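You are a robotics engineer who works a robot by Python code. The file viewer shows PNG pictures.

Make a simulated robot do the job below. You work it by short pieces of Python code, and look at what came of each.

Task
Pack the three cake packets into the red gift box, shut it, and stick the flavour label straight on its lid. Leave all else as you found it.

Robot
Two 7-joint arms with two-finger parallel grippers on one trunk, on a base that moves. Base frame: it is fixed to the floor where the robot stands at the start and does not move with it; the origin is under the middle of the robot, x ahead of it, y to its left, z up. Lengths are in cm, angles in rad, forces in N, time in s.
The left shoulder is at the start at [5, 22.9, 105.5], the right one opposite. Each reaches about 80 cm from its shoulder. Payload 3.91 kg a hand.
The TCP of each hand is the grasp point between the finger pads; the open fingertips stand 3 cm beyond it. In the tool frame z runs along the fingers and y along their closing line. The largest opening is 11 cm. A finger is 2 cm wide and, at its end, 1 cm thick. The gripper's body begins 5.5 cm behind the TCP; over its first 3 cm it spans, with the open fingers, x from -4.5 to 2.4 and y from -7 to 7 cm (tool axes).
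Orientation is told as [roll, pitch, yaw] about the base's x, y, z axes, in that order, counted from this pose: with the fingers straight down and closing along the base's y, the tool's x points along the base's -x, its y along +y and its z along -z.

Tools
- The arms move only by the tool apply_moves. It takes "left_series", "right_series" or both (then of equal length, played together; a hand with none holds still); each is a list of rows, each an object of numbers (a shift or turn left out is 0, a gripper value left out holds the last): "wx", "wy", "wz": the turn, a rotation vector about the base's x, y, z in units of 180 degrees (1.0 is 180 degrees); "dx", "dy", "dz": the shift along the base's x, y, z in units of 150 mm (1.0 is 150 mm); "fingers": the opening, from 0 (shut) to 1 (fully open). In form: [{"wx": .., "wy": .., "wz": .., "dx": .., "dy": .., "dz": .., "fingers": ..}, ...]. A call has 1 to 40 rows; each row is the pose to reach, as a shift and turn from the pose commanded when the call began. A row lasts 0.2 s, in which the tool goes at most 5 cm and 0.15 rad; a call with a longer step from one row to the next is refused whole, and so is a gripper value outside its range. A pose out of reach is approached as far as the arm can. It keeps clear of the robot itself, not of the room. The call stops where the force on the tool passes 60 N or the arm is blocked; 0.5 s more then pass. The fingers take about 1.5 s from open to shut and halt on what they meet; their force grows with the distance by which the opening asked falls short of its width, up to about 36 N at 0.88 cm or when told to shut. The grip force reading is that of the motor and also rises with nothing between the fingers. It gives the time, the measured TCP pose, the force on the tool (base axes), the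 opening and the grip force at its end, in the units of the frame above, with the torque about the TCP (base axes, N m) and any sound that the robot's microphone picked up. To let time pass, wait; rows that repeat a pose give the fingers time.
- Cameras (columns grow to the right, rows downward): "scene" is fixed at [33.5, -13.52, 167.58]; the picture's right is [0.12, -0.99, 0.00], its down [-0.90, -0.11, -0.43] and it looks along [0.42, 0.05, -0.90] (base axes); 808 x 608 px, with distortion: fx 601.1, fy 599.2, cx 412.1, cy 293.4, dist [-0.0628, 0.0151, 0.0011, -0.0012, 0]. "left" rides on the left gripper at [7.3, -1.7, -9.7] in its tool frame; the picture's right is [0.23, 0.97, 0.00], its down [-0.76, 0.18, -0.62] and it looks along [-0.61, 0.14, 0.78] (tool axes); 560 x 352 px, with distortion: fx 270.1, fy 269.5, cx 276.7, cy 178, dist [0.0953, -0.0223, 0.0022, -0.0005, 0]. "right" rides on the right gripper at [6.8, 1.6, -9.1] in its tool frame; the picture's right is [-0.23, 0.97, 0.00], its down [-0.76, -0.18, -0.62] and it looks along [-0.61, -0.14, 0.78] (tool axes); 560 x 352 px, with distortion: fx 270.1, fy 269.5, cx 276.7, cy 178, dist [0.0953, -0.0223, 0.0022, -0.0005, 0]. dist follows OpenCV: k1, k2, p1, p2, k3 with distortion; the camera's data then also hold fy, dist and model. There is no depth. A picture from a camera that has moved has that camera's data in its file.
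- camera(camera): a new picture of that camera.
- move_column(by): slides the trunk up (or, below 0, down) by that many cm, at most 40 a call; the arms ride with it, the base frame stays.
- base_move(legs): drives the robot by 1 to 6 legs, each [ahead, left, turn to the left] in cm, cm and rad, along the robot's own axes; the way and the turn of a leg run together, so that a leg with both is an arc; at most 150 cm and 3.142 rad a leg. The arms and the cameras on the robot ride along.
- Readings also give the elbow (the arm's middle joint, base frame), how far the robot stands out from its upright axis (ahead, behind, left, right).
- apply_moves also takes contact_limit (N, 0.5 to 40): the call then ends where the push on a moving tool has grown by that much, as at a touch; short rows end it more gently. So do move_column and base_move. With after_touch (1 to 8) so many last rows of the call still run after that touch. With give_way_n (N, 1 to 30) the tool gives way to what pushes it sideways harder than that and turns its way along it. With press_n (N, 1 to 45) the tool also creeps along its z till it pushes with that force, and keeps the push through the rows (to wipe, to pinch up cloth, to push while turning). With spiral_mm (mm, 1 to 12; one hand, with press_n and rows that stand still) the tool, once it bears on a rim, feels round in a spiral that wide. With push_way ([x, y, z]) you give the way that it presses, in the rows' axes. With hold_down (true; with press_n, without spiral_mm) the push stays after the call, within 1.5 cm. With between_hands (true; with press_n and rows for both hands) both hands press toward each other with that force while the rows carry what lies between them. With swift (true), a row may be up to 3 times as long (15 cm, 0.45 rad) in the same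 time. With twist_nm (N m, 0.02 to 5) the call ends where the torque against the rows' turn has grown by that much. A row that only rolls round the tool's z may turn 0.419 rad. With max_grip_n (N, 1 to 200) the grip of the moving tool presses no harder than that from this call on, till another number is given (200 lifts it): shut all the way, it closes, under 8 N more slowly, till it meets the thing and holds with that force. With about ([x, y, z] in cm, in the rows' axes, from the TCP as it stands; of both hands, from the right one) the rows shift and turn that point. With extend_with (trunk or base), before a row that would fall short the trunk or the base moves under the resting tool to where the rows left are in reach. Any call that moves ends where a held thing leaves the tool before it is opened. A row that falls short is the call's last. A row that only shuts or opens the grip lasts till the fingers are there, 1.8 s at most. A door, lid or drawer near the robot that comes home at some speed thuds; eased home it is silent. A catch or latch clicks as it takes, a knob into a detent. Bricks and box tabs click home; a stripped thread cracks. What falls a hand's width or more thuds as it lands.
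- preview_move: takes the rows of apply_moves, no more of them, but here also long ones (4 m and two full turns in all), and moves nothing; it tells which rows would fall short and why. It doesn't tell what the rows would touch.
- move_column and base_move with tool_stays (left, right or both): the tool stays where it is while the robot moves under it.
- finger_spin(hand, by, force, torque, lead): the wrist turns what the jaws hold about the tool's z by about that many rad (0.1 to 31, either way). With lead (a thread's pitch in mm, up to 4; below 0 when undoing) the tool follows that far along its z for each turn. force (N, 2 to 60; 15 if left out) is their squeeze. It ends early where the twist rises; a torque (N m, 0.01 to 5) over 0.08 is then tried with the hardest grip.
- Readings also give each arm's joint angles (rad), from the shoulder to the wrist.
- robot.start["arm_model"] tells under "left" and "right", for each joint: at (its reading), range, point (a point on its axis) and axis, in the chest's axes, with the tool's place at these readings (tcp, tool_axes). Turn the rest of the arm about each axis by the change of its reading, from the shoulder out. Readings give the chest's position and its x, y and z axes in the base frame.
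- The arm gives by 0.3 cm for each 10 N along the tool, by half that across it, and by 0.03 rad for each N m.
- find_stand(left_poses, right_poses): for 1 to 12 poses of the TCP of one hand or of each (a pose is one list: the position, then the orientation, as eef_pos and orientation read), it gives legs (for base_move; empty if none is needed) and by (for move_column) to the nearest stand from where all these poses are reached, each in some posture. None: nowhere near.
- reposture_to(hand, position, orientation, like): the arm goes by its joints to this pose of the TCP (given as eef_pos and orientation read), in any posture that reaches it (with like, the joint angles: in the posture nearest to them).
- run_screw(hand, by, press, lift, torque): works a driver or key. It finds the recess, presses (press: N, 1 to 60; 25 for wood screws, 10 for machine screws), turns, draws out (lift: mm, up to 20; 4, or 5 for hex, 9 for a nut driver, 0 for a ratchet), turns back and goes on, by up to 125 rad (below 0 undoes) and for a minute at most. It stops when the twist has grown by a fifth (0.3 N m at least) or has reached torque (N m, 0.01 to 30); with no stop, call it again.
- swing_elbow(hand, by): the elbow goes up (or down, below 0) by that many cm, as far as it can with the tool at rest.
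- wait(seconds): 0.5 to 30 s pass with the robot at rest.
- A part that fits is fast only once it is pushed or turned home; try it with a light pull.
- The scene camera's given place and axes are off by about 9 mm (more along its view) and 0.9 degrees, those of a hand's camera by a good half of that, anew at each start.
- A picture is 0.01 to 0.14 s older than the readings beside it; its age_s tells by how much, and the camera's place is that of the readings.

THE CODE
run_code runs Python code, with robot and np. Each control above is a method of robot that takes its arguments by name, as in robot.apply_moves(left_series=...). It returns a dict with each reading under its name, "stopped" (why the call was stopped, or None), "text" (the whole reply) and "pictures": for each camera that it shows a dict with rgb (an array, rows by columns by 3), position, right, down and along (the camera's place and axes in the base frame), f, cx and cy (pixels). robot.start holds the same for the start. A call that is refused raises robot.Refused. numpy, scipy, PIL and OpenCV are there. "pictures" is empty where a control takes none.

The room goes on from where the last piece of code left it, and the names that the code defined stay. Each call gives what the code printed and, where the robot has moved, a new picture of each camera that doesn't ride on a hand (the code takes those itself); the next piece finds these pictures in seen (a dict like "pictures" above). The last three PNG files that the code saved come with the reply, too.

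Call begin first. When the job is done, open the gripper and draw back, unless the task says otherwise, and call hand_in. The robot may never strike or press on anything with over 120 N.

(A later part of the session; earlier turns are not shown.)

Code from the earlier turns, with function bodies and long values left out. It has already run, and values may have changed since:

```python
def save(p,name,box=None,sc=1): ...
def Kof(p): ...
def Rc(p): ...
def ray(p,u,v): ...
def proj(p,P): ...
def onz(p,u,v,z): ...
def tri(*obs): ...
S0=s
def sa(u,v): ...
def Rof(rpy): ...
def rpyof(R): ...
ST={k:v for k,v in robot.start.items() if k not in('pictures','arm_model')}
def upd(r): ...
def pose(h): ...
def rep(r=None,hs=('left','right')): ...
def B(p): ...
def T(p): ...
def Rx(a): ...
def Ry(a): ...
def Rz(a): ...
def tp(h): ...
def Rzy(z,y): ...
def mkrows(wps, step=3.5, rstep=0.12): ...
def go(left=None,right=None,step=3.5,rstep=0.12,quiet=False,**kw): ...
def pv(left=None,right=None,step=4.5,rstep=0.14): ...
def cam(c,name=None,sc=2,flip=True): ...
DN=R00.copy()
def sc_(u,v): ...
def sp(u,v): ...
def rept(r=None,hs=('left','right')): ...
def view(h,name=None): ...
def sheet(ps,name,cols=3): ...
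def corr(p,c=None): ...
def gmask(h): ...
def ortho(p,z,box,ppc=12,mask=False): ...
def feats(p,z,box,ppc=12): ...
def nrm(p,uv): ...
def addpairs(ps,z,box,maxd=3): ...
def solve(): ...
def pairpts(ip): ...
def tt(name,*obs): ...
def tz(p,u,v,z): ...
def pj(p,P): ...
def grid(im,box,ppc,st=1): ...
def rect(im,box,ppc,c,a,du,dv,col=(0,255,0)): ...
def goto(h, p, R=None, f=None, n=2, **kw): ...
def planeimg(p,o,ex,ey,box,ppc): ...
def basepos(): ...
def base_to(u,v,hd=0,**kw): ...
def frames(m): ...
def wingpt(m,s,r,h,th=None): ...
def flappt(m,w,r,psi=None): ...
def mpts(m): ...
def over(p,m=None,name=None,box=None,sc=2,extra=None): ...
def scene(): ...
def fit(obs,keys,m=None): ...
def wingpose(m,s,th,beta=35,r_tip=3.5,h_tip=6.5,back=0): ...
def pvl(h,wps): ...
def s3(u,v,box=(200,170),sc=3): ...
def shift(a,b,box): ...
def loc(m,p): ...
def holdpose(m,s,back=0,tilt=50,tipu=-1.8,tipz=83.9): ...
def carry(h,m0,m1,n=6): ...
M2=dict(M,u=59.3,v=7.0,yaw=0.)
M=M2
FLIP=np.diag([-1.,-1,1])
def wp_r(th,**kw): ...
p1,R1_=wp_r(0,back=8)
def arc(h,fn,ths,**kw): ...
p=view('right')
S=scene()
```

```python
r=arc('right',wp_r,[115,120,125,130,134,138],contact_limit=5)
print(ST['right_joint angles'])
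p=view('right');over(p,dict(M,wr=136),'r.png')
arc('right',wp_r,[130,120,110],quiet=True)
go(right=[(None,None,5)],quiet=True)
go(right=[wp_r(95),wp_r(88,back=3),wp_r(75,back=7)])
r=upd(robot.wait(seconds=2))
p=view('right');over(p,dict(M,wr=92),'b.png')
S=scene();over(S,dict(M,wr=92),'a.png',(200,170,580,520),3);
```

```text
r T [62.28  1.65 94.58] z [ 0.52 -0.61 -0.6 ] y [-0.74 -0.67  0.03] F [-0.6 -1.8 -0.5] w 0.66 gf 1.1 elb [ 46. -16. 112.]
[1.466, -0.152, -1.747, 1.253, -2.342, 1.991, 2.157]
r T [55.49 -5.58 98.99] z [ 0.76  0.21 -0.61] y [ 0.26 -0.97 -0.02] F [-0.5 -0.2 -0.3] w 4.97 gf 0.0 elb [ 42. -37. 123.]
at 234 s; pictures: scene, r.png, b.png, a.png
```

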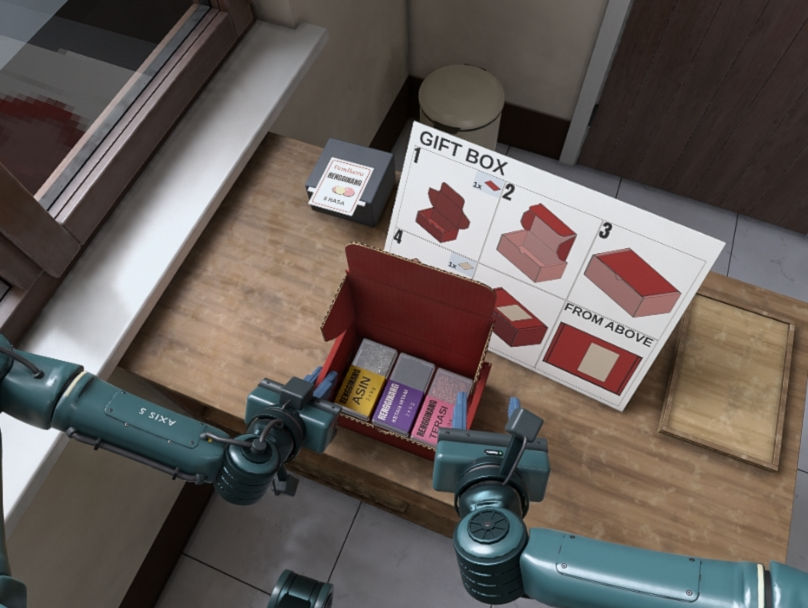

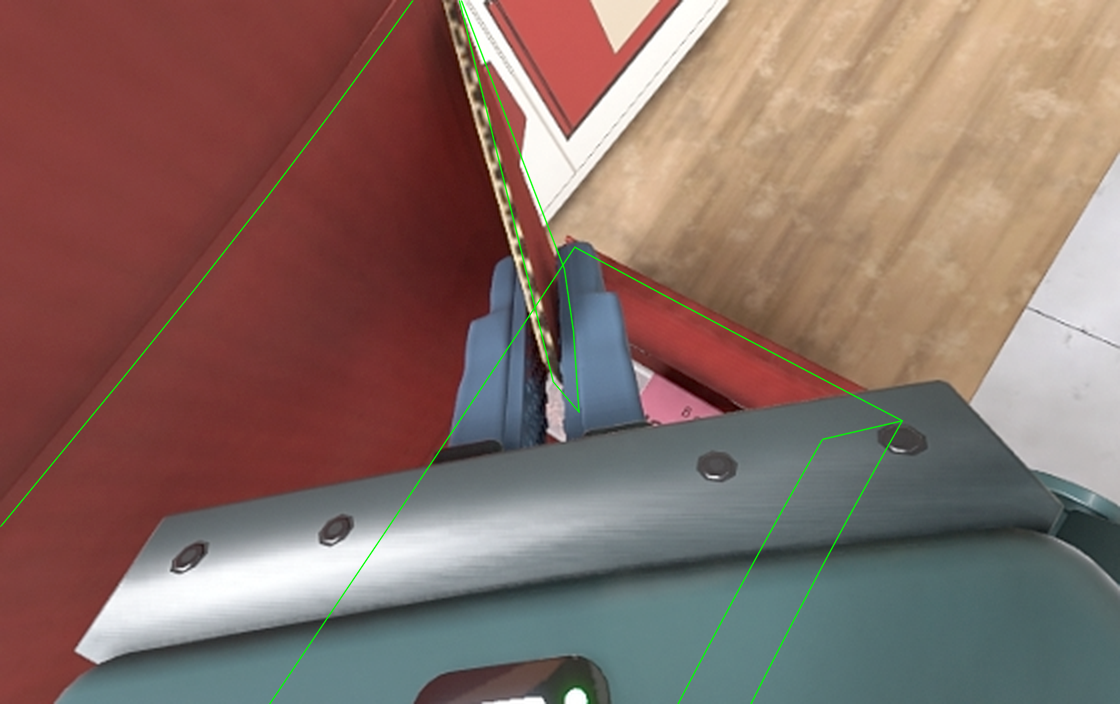

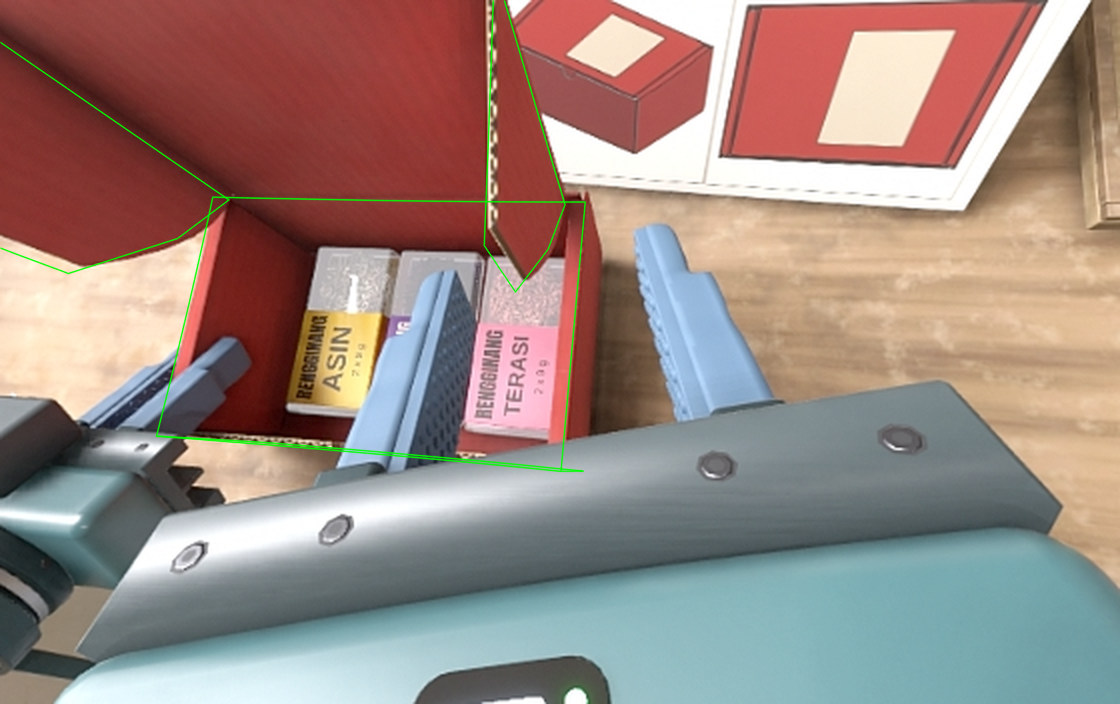

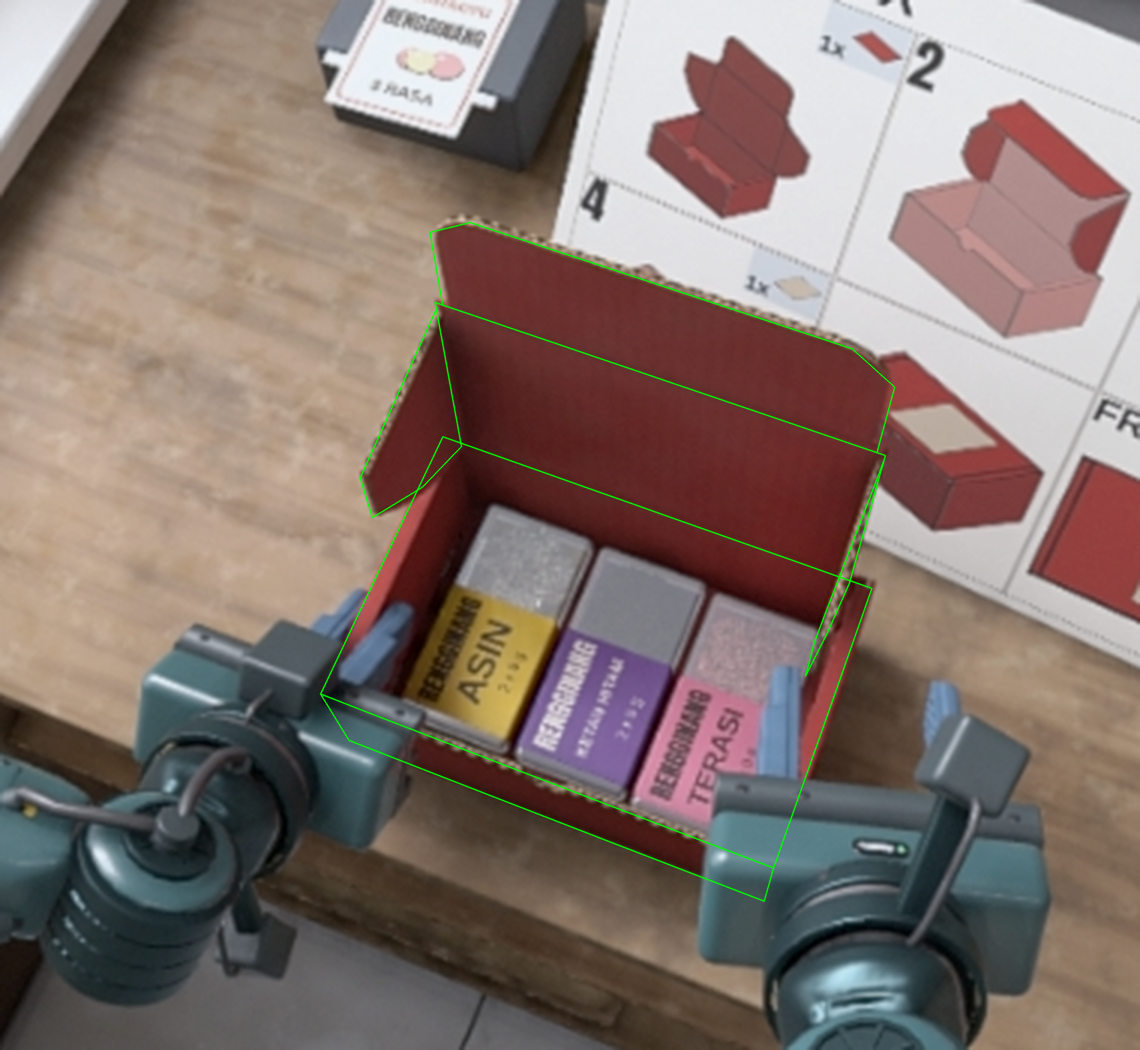

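```python
M.update(wr=91.5,phi=-3.5)
go(right=[(tp('right')[0]+[0,-14,6],None)])
go(left=[(None,None,3.2)],max_grip_n=200,quiet=True)
ph,Rh=tp('left')
pf,Rf=wingpose(M,1,86,back=5.5)
go(left=[(ph+[-0.5,0,4.5],Rh),(pf+[-0.7,0,-3],Rh),(pf,Rf)],step=2)
goto('left',*wingpose(M,1,86),step=2)
go(left=[(None,None,0.6)],quiet=True)
p=view('left');over(p,M,'l.png');
```

```text
r T [ 55.13 -19.75 104.95] z [ 0.76  0.22 -0.61] y [ 0.26 -0.96 -0.02] F [ 0.4 -0.2  0.2] w 4.97 gf 0.0 elb [ 28. -51. 121.]
l T [56.37 17.6  98.07] z [ 0.78 -0.05 -0.62] y [ 0.07  1.   -0.  ] F [0.1 0.1 0. ] w 3.17 gf 0.0 elb [ 35.  47. 116.]
l T [60.5  17.38 94.65] z [ 0.78 -0.05 -0.62] y [ 0.07  1.   -0.  ] F [-0.7  0.7  0.3] w 3.17 gf 0.0 elb [ 37.  46. 114.]
at 243 s; pictures: scene, l.png
```

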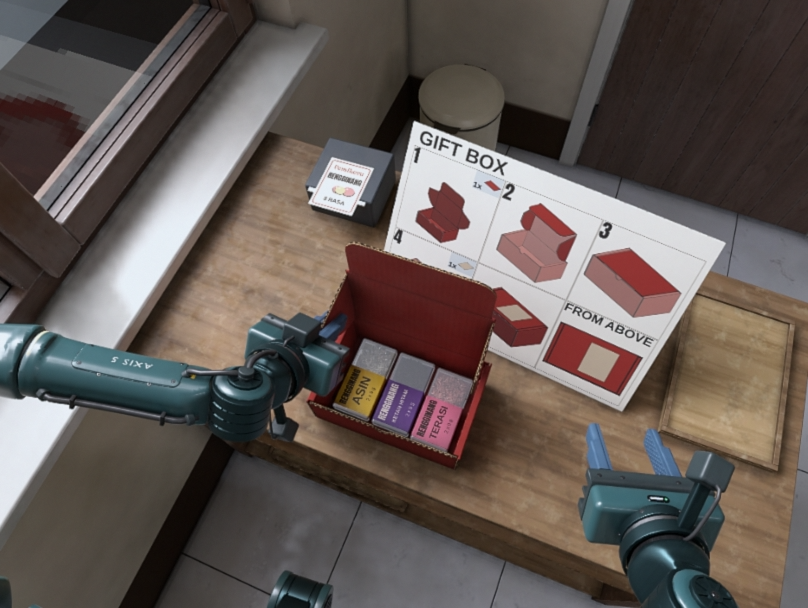

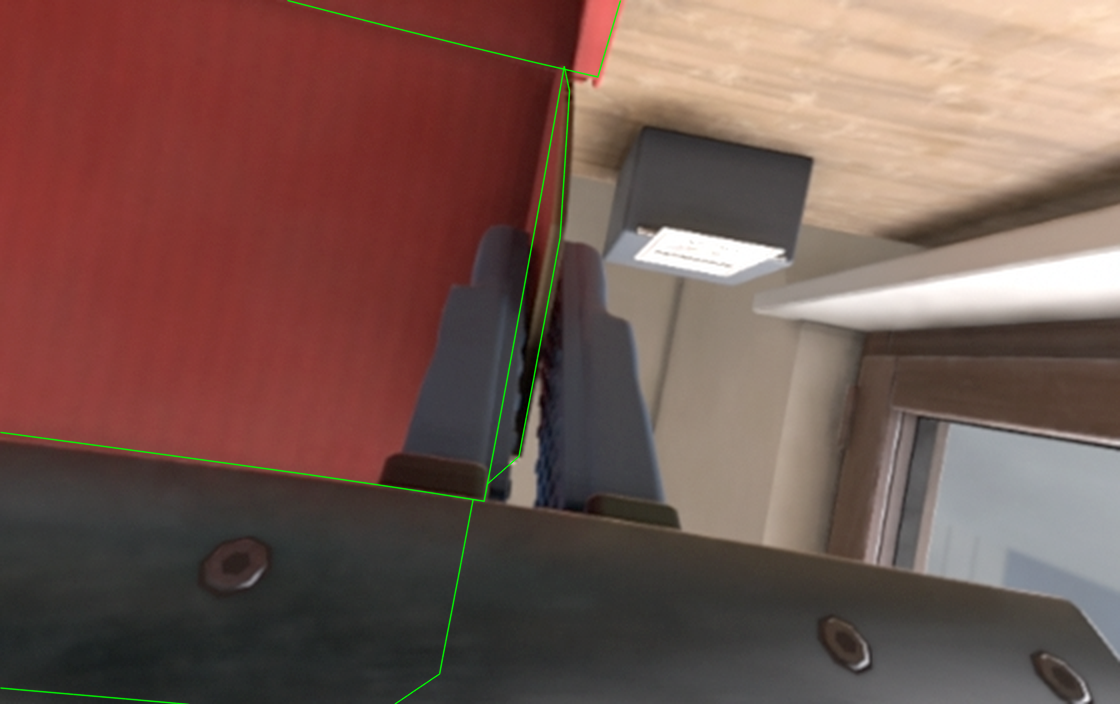

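```python
wl=lambda th,**k: wingpose(M,1,th,**k)
r=go(left=[wl(th) for th in (92,98,104,110,116,122,128,134,139,143,143,138,132,126,120,114,108)])
if r['stopped']: print(r['text'])
else:
    go(left=[(None,None,5)],quiet=True)
    go(left=[wl(96),wl(92,back=3),wl(88,back=6)])
    r=upd(robot.wait(seconds=2))
p=view('left');over(p,dict(M,wl=92),'l.png')
S=scene();over(S,dict(M,wl=92),'a.png',(200,170,580,490),3);
```

```text
l T [60.69 14.89 94.76] z [ 0.74  0.24 -0.62] y [-0.3   0.95  0.02] F [-0.3  1.1  0.4] w 0.6 gf 0.0 elb [ 43.  38. 118.]
l T [56.07 17.25 98.39] z [ 0.78 -0.03 -0.63] y [0.04 1.   0.  ] F [ 0.5 -0.3  0. ] w 5.04 gf 0.1 elb [ 36.  46. 120.]
at 251 s; pictures: scene, l.png, a.png
```

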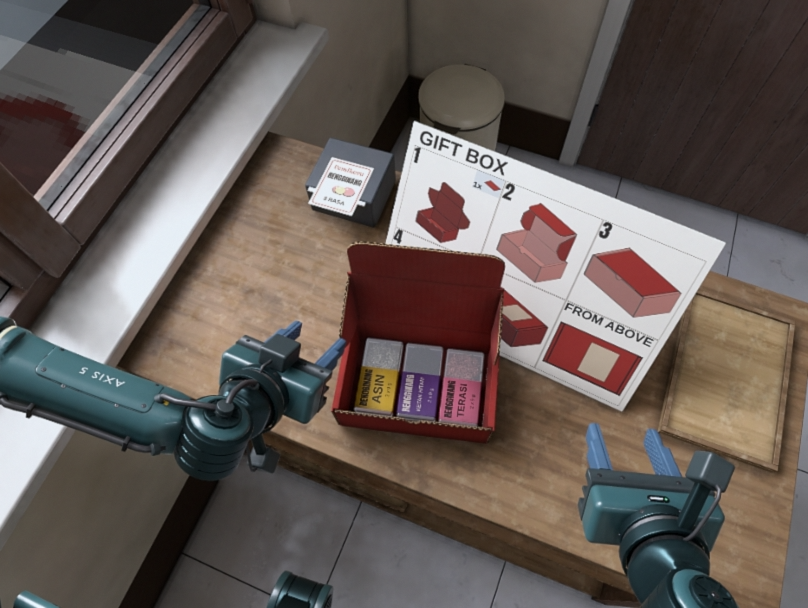

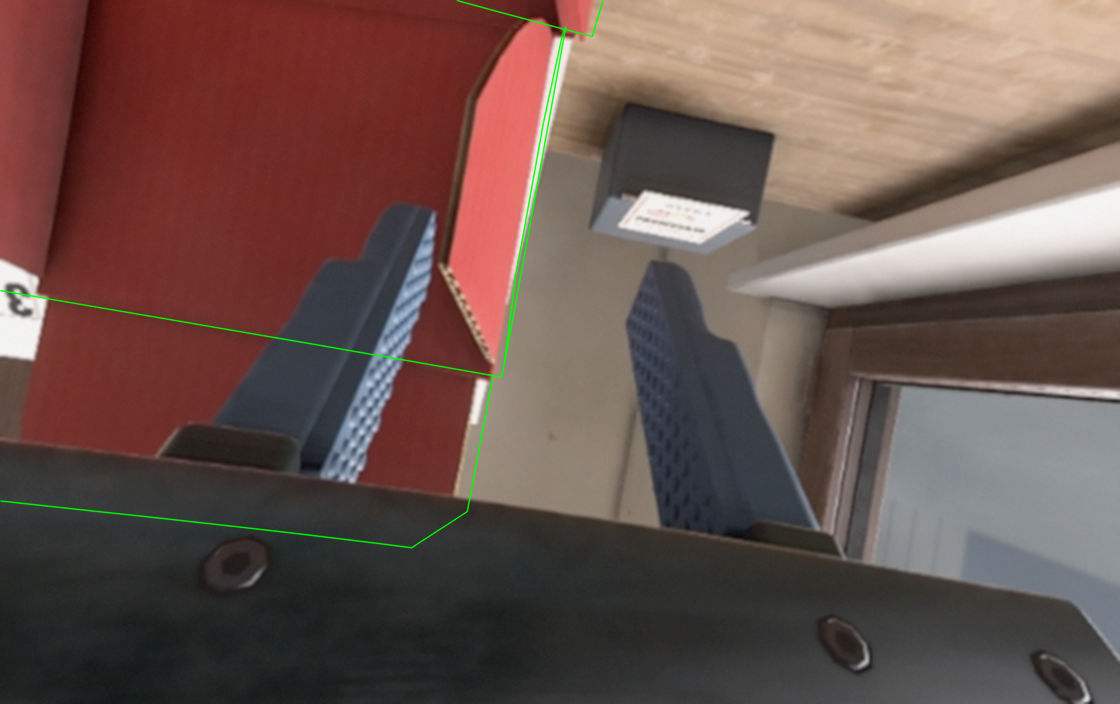

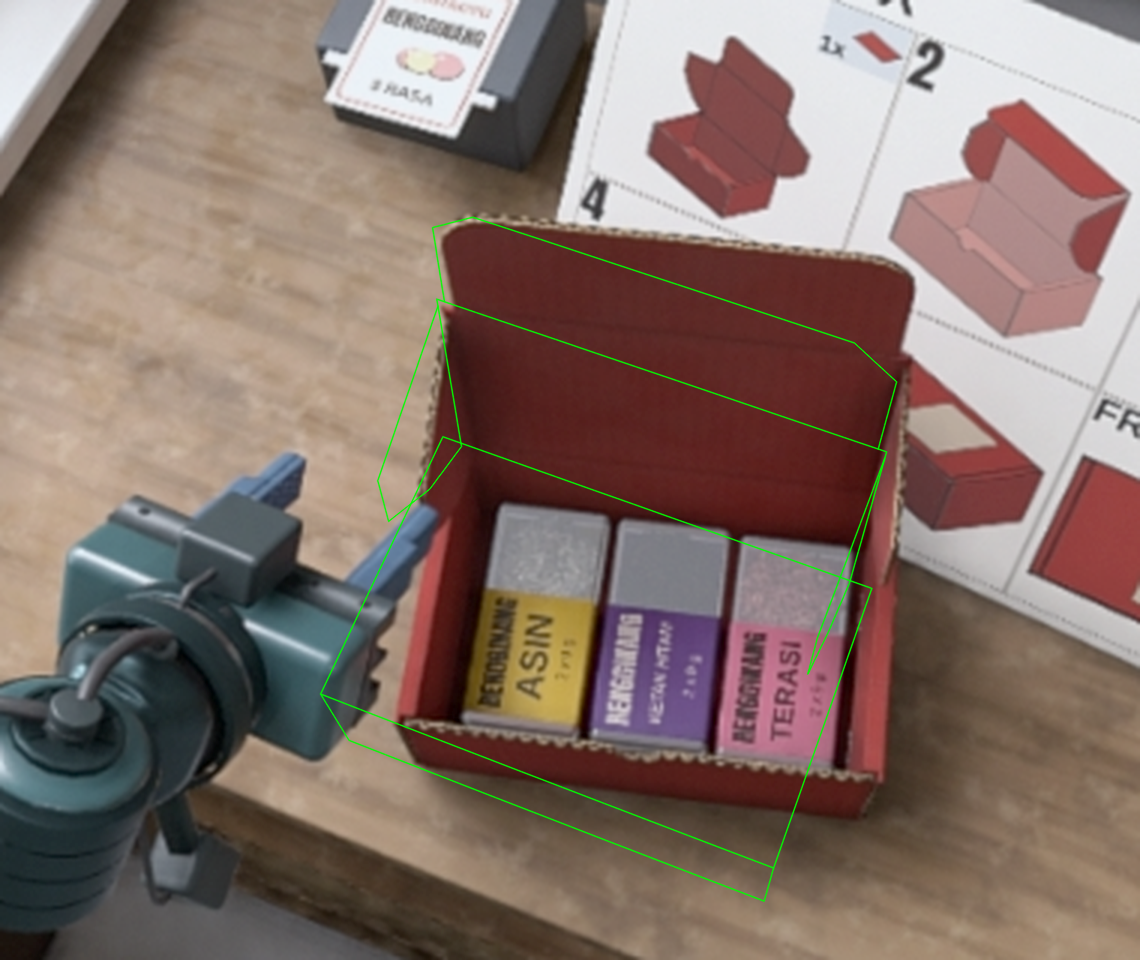

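```python
HZ=86.25;LL=13.35
M=fit([(S,'FLt',*s3(398,720)),(S,'FLb',*s3(414,767)),(S,'FRt',*s3(884,781)),(S,'FRb',*s3(865,816)),(S,'wL1',*s3(424,497)),(S,'lidR',*s3(911,357)),(S,'wR1',*s3(893,552)),(p,'lidL',492/2,379/2),(p,'lidR',40/2,292/2),(p,'wL1',443/2,265/2),(p,'wL2',470/2,97/2)],['u','v','yaw','phi','wl','wr'])
print('sheet shift px',shift(S0,S,(560,250,700,410)),shift(S0,S,(410,120,520,230)))
ph,Rh=holdpose(M,1)
r=go(left=[(wl(88,back=6)[0]+[-1.5,0,-3],Rz(6)@holdpose(dict(M,yaw=0),1)[1],3.5),(ph+[-1,0.1,7],Rh),(ph+[-0.3,0,4.5],Rh)])
p=view('left');over(p,M,'l.png');
```

```text
{'u': 61.79, 'v': 5.23, 'yaw': 14.41, 'phi': -2.47, 'psi': 0.0, 'wl': 89.99, 'wr': 89.92} res [-0.5  0.8  1.7  0.1 -1.  -1.3 -0.8  0.6 -2.5  0.3  0.1 -0.5  0.1 -1.3  1.  -1.6 -1.2  0.1 -0.1 -1.9 -0.8  1.9]
sheet shift px [ 0.09 -0.11] [ 0.   -0.14]
l T [54.97 14.16 90.18] z [ 0.74  0.19 -0.64] y [-0.25  0.97 -0.  ] F [0.2 0.1 0.6] w 3.49 gf 0.1 elb [ 43.  38. 115.]
at 252 s; pictures: scene, l.png
```

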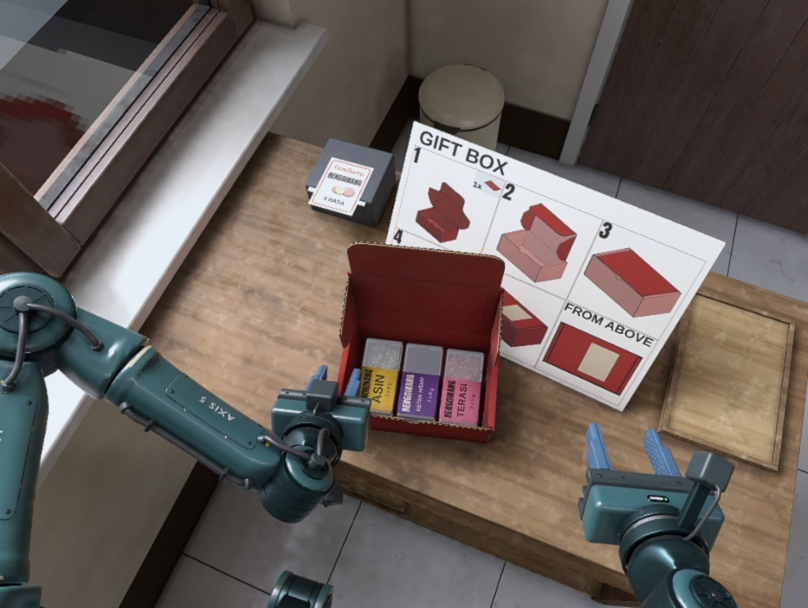

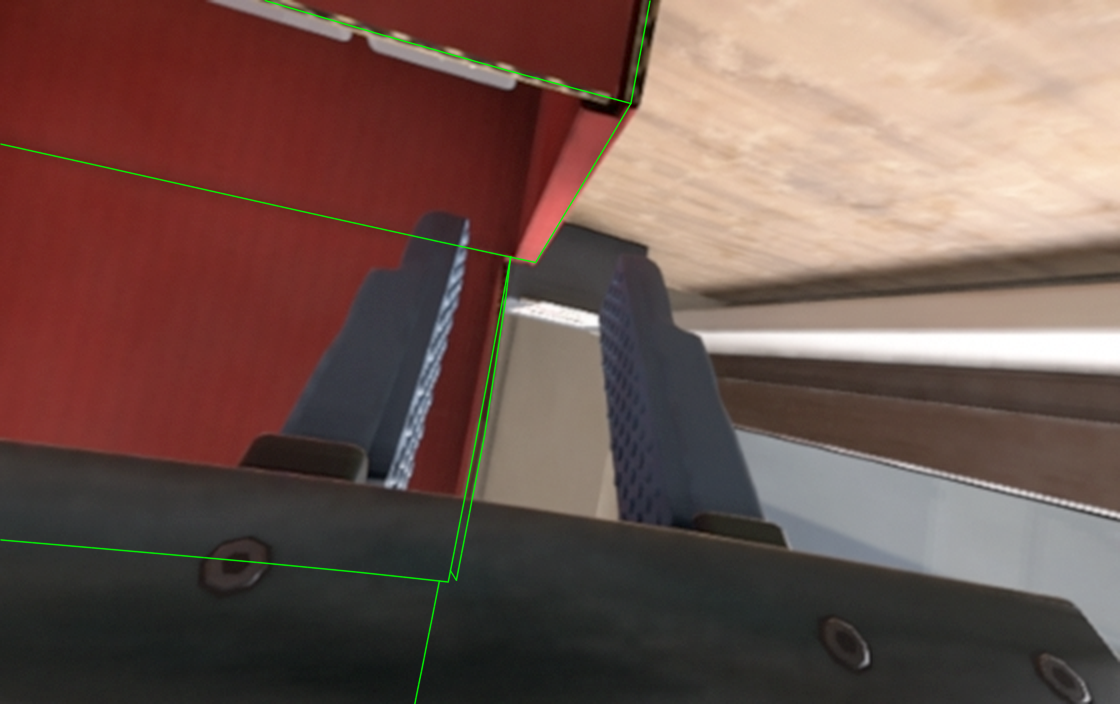

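```python
r=goto('left',ph,Rh,step=1,contact_limit=4)
go(left=[(None,None,0)],max_grip_n=15)
M2=dict(M,u=59.3,v=7.0,yaw=0.);carry('left',M,M2,8);M=M2
def flappose(m,psi,w=-5,r_tip=3.0,back=0,side=1,gam=0):
    o,Rb,H,d,n,y=frames(m);t=np.radians(psi);g=np.radians(gam)
    ef=d*np.cos(t)+n*np.sin(t);z=-ef*np.cos(g)+y*np.sin(g);x=side*(y*np.cos(g)+ef*np.sin(g))
    return flappt(m,w,r_tip,psi)-(3+back)*z,np.array([x,np.cross(z,x),z]).T
print(ST['right_joint angles'])
for side in (1,-1):
  for gam in (0,25):
    print(side,gam,end=' ')
    pvl('right',[flappose(M,0,back=6,side=side,gam=gam)]+[flappose(M,a,side=side,gam=gam) for a in range(0,111,5)])
S=scene();over(S,M,'a.png',(200,170,580,490),3);
```

```text
l T [55.19 14.24 85.82] z [ 0.74  0.19 -0.64] y [-0.25  0.97 -0.  ] F [-0.8  0.9 -0.7] w 3.49 gf 0.0 elb [ 43.  37. 113.]
l T [55.11 14.25 85.76] z [ 0.74  0.19 -0.64] y [-0.25  0.97 -0.  ] F [-0.8  0.1  0. ] w 0.9 gf 22.5 elb [ 44.  37. 112.]
l T [55.36 17.42 85.75] z [ 0.77 -0.   -0.64] y [ 0.  1. -0.] F [ 0.9 -0.3 -0.4] w 0.89 gf 22.3 elb [ 39.  43. 113.]
[2.143, 1.189, -2.14, 2.436, -2.337, 0.948, 1.3]
1 0 right hand would fall short: row 24 (row 24: joint 3, 5 at its end (1 is at the shoulder); short by 0.7 cm and 0.087 rad; another posture of the arm reaches the last pose; with extend_with the robot looks for a place from which the rows are in reach)
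1 25 right hand would fall short: row 16, 17, 18, 19, 20, 21, 22, 23, 24 (row 16: joint 5 at its end (1 is at the shoulder); short by 0.4 cm and 0.07 rad; another posture of the arm reaches the last pose; with extend_with the robot looks for a place from which the rows are in reach)
-1 0 right hand would fall short: row 15, 16, 17, 18, 19, 20, 21, 22, 23, 24 (row 15: joint 5, 7 at its end (1 is at the shoulder); short by 0.4 cm and 0.052 rad; another posture of the arm reaches the last pose; with extend_with the robot looks for a place from which the rows are in reach)
-1 25 right hand would fall short: row 16, 17, 18, 19, 20, 21, 22, 23, 24 (row 16: joint 5, 7 at its end (1 is at the shoulder); short by 0.5 cm and 0.07 rad; another posture of the arm reaches the last pose; with extend_with the robot looks for a place from which the rows are in reach)
at 259 s; pictures: scene, a.png
```

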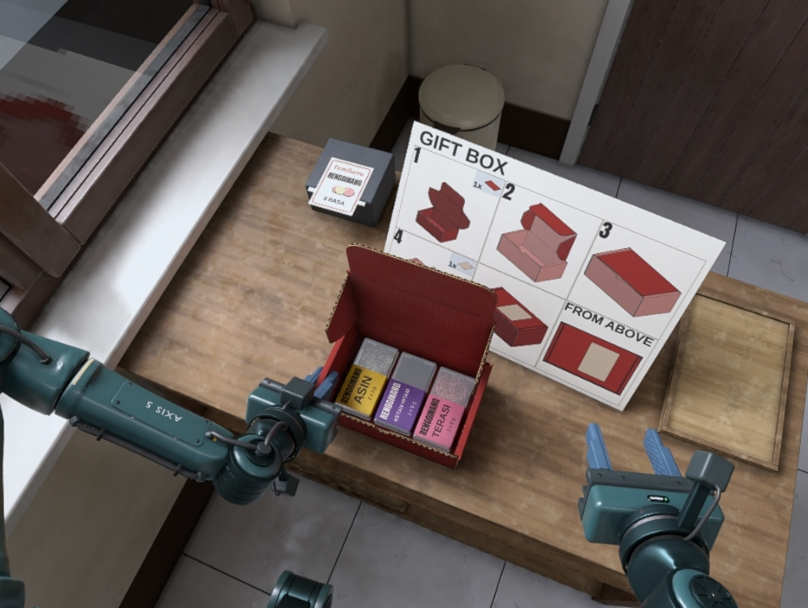

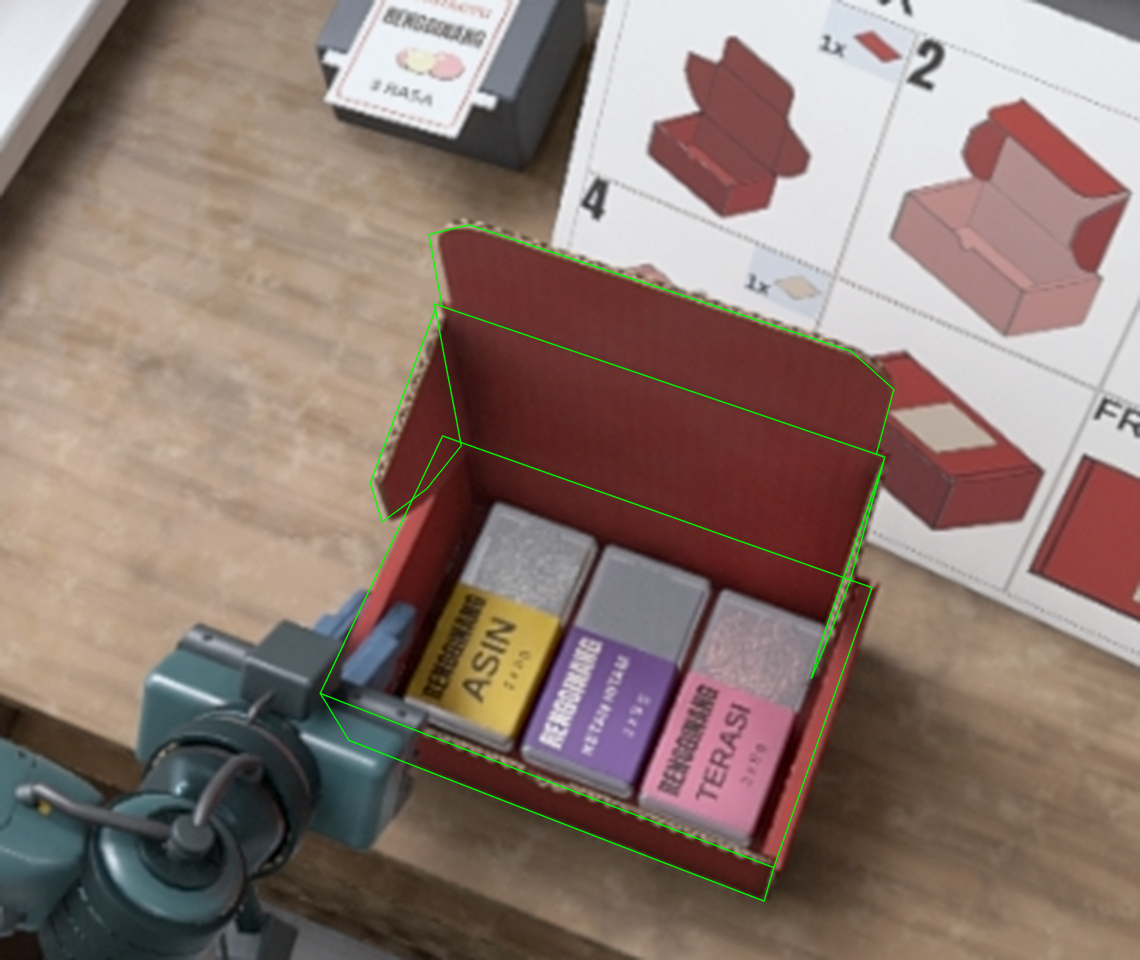

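```python
M['phi']=-3.0
pf,Rf=flappose(M,0,back=6)
go(right=[((57,-16,113),Rz(-125)@Ry(15)@DN,3)])
go(right=[(pf+[-2,-2,1.5],Rf),(pf,Rf)])
print(ST['right_joint angles'])
p=view('right');over(p,M,'r.png')
pvl('right',[flappose(M,a) for a in range(0,111,5)])
```

```text
r T [ 57.15 -15.74 112.96] z [ 0.15  0.21 -0.97] y [ 0.82 -0.57  0.  ] F [0.1 0.  0.5] w 2.95 gf 0.0 elb [ 35. -42. 130.]
r T [ 67.29   2.05 111.54] z [-0.06  0.   -1.  ] y [ 1.    0.   -0.06] F [ 0.6 -0.   0.1] w 2.95 gf 0.1 elb [ 45. -16. 126.]
[1.936, -0.15, -1.864, 0.565, -1.051, 1.738, -0.864]
right hand would fall short: row 23 (row 23: joint 3, 5 at its end (1 is at the shoulder); short by 0.6 cm and 0.087 rad; another posture of the arm reaches the last pose; with extend_with the robot looks for a place from which the rows are in reach)
at 263 s; pictures: scene, r.png
```

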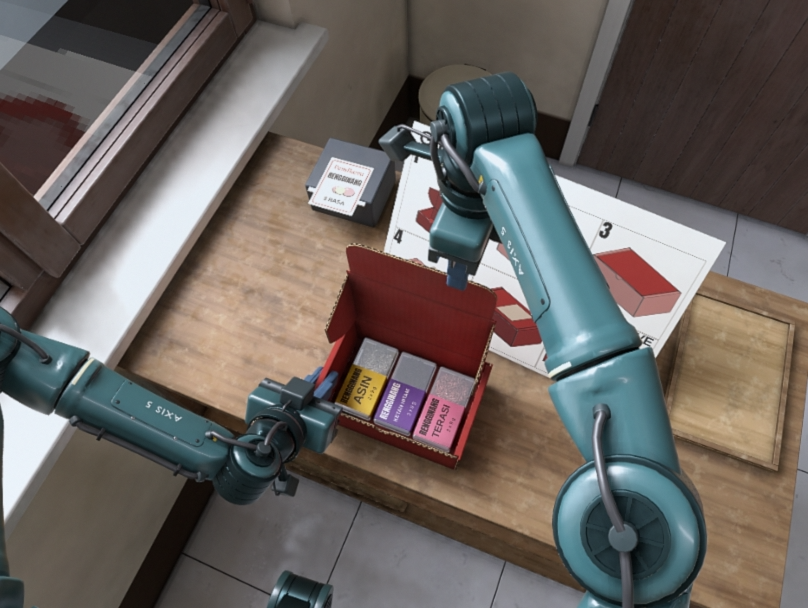

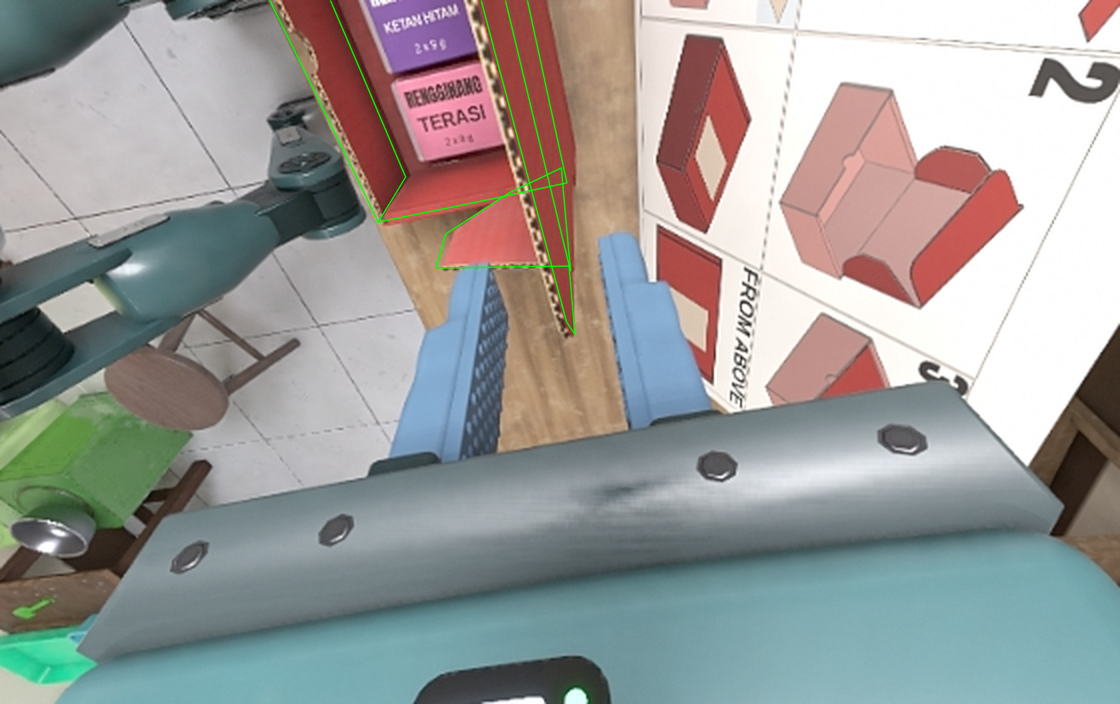

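```python
fp=lambda a,**k: flappose(M,a,**k)
goto('right',*fp(0),step=2)
go(right=[(None,None,0.55)],quiet=True)
arc('right',fp,list(range(5,61,5)),contact_limit=10)
print(ST['right_torque']);rept()
p=view('right');over(p,dict(M,psi=58),'r.png')
S=scene();over(S,dict(M,psi=58),'a.png',(200,170,580,490),3);
```

```text
r T [ 67.15   2.01 105.48] z [-0.05  0.   -1.  ] y [ 1.   -0.   -0.05] F [-0.9 -0.8 -0.3] w 2.95 gf 0.0 elb [ 46. -18. 124.]
r T [ 61.35   1.84 103.08] z [ 0.84  0.   -0.55] y [0.55 0.01 0.84] F [-1.3 -0.9  3. ] w 0.63 gf 2.9 elb [ 42. -20. 133.]
[0.02, 0.17, -0.04]
l T [55.35 17.4  85.76] z [ 0.77  0.   -0.64] y [-0.  1.  0.] F [1.  0.8 1. ] w 0.89 gf 21.9 elb [ 39.  43. 113.]
r T [ 61.35   1.84 103.08] z [ 0.84  0.   -0.55] y [0.55 0.01 0.84] F [-1.3 -0.9  3. ] w 0.63 gf 2.9 elb [ 42. -20. 133.]
at 268 s; pictures: scene, r.png, a.png
```

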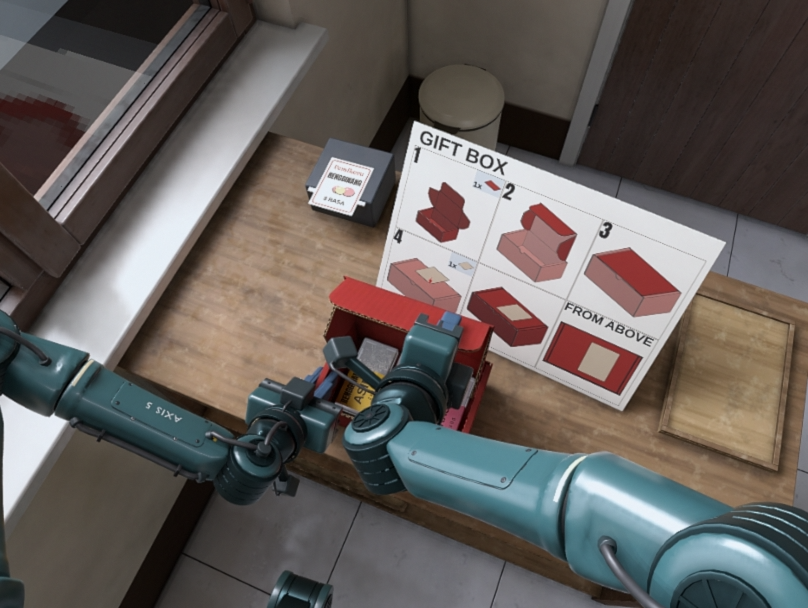

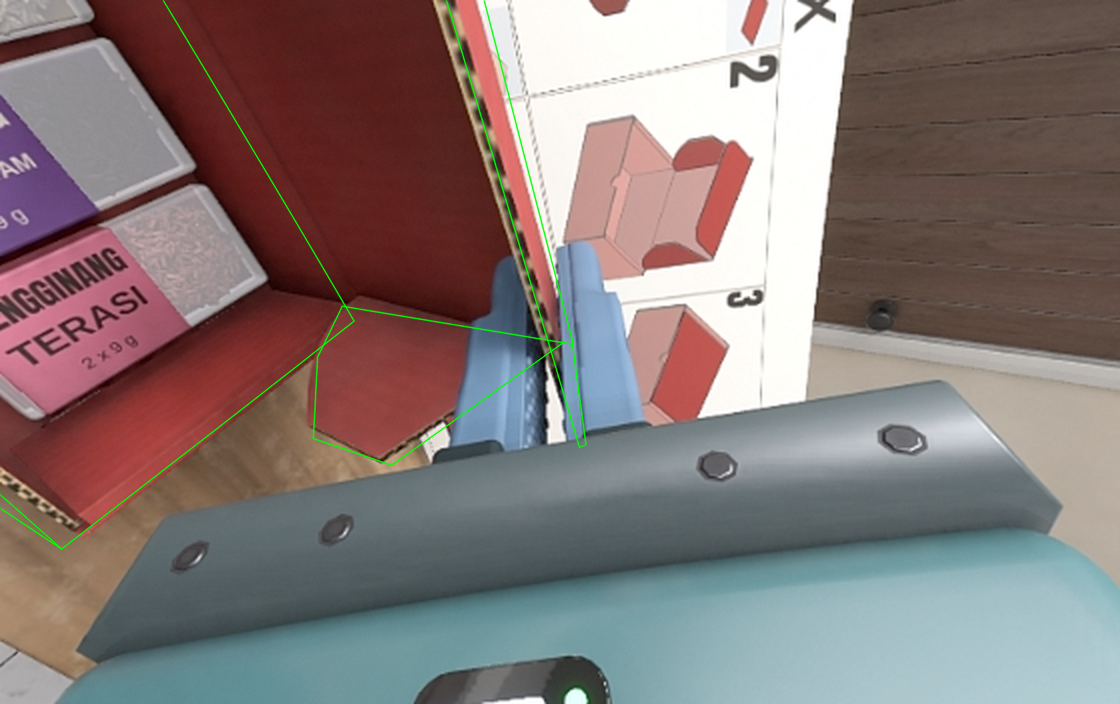

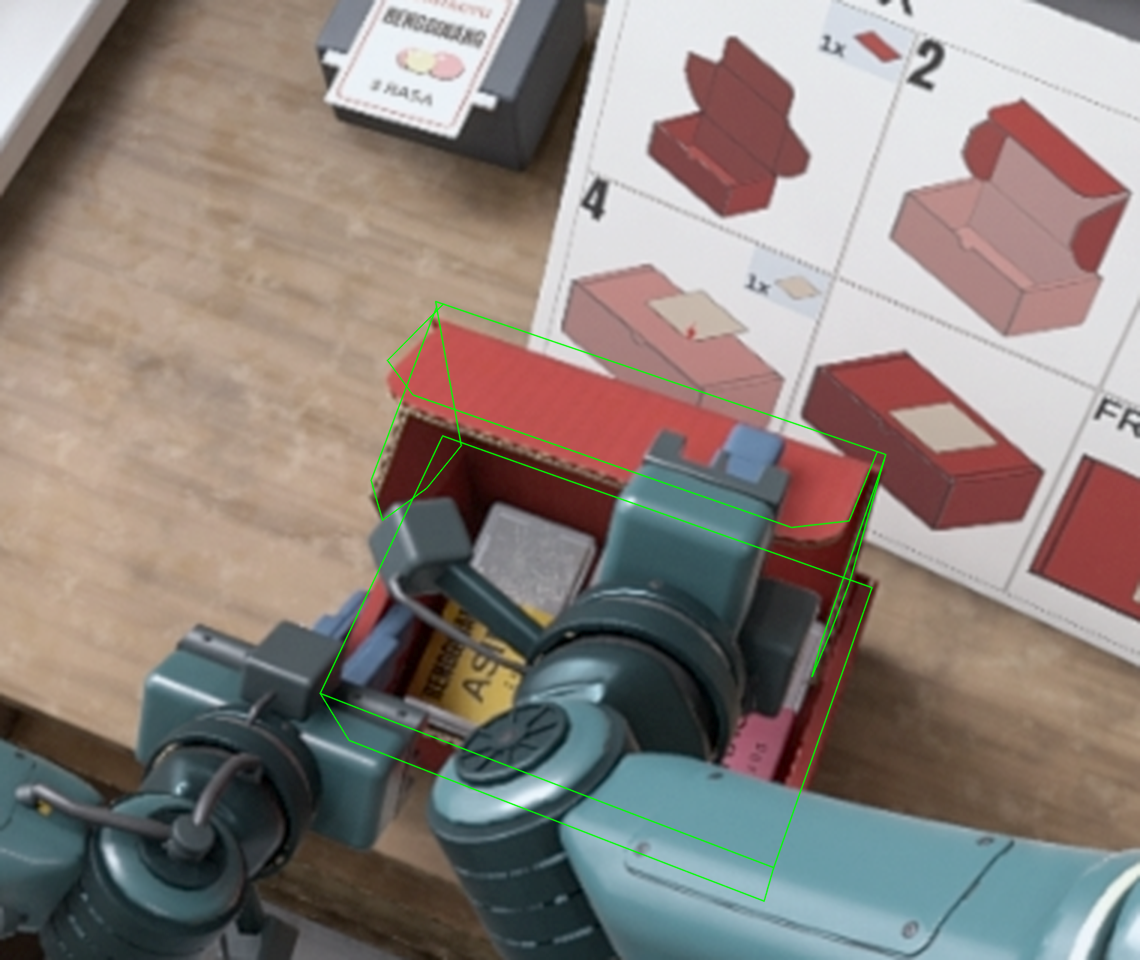

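```python
for ths in ([65,70,75],[80,85,90],[95,100,104]):
    r=arc('right',fp,ths,contact_limit=8);print(ST['right_torque'])
    if r['stopped'] or 'out of reach' in r['text']: break
p=view('right');over(p,dict(M,psi=102),'r.png')
S=scene();over(S,dict(M,psi=102),'a.png',(200,170,580,490),3);
```

```text
r T [ 61.28   1.82 101.96] z [ 0.91 -0.   -0.41] y [ 0.41 -0.    0.91] F [-0.9 -0.9 -0.3] w 0.63 gf 2.6 elb [ 42. -18. 132.]
  !! stopped in row 3 (right hand): the held thing left the tool; the commanded pose is now the measured one
r T [ 61.05   2.08 101.55] z [ 0.95 -0.   -0.31] y [0.31 0.   0.95] F [-0.7 -1.6  0.5] w 0.63 gf 2.3 elb [ 43. -17. 131.]
[0.03, 0.15, 0.02]
r T [60.67  2.24 99.84] z [ 1.    0.01 -0.05] y [ 0.05 -0.    1.  ] F [-0.8 -0.1  2.1] w 0.59 gf 1.3 elb [ 44. -14. 126.]
[0.02, 0.09, -0.02]
r T [60.78  1.82 98.51] z [ 0.98 -0.01  0.2 ] y [-0.2   0.    0.98] F [-1.2  2.3  3.5] w 0.61 gf 2.1 elb [ 45. -12. 121.]
[-0.01, 0.0, 0.02]
at 273 s; pictures: scene, r.png, a.png
```

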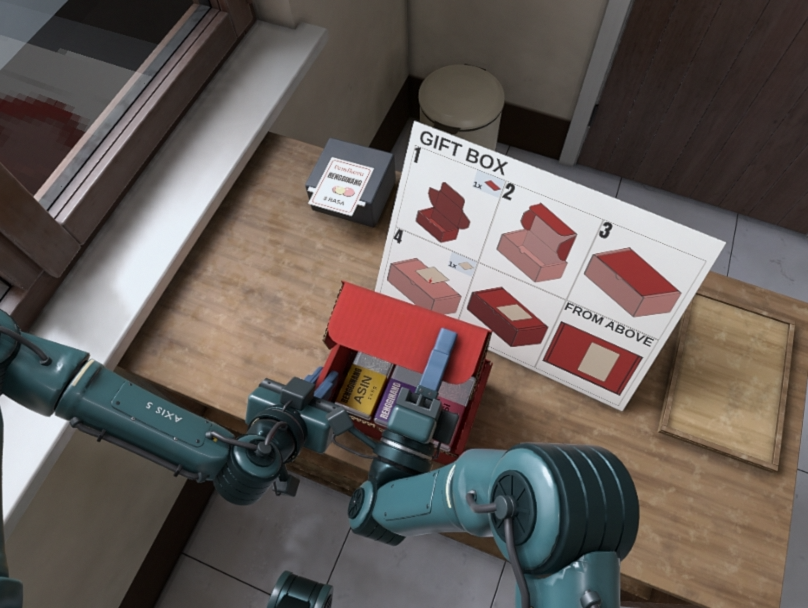

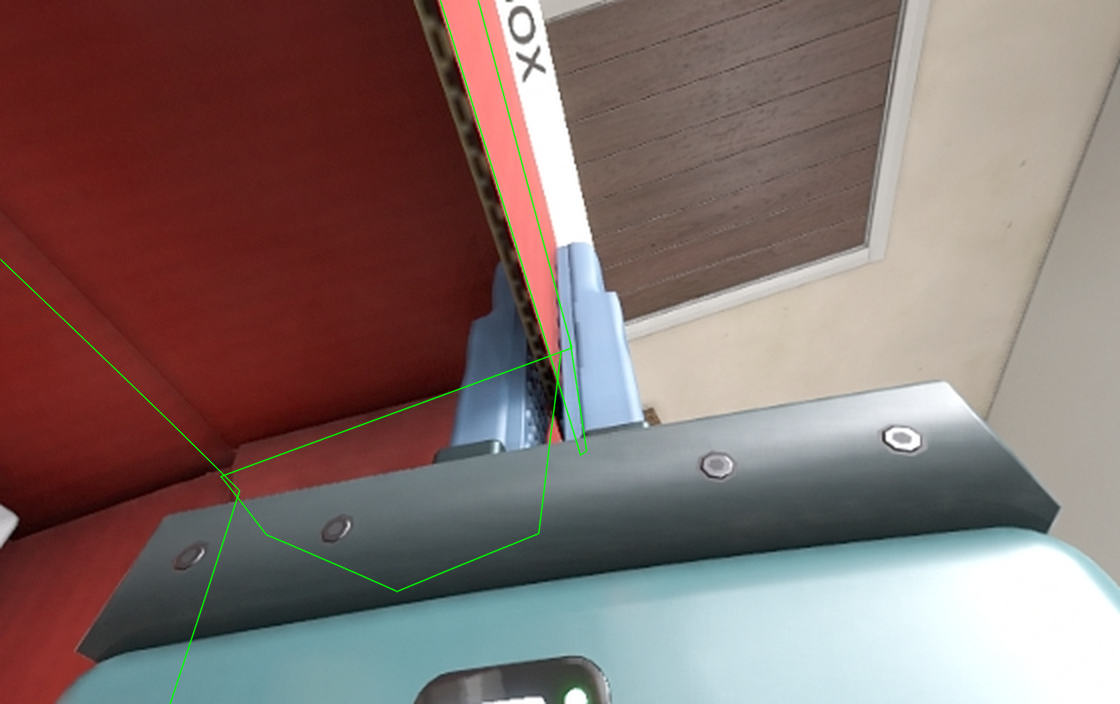

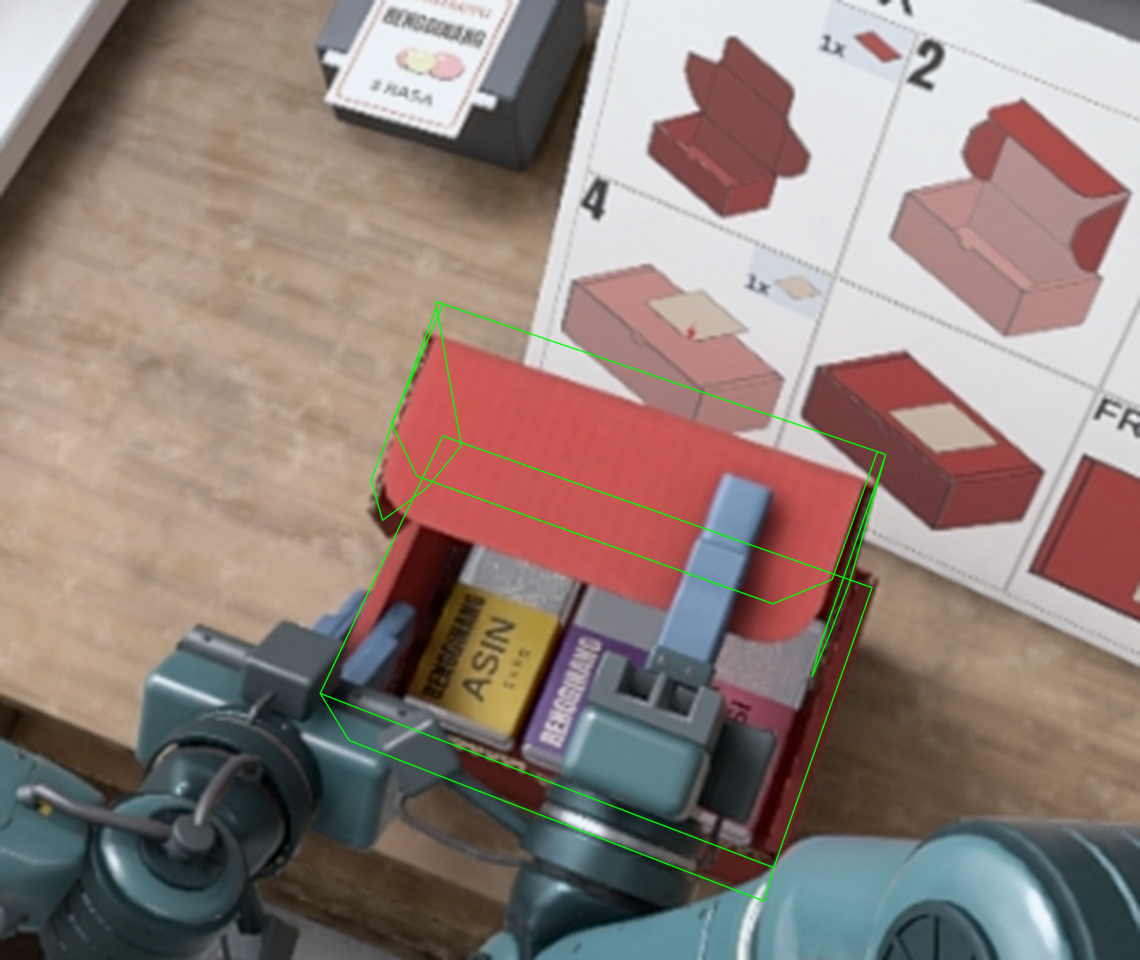

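```python
arc('right',fp,[95,85,75],quiet=True)
go(right=[(None,None,4)],quiet=True)
go(right=[fp(68),fp(65,back=7)])
go(right=[(fp(65,back=7)[0]+[0,-14,0],None)])
p=view('right');over(p,dict(M,psi=62),'r.png')
S=scene();over(S,dict(M,psi=62),'a.png',(200,170,580,490),3);
```

```text
r T [ 55.15   1.76 105.79] z [ 0.88  0.   -0.47] y [0.47 0.   0.88] F [-0.8 -0.3  0. ] w 4.06 gf 0.0 elb [ 42. -21. 133.]
r T [ 55.26 -11.79 105.67] z [ 0.88  0.   -0.47] y [0.47 0.01 0.88] F [ 0.2 -0.1  0. ] w 4.06 gf 0.0 elb [ 38. -35. 133.]
at 279 s; pictures: scene, r.png, a.png
```

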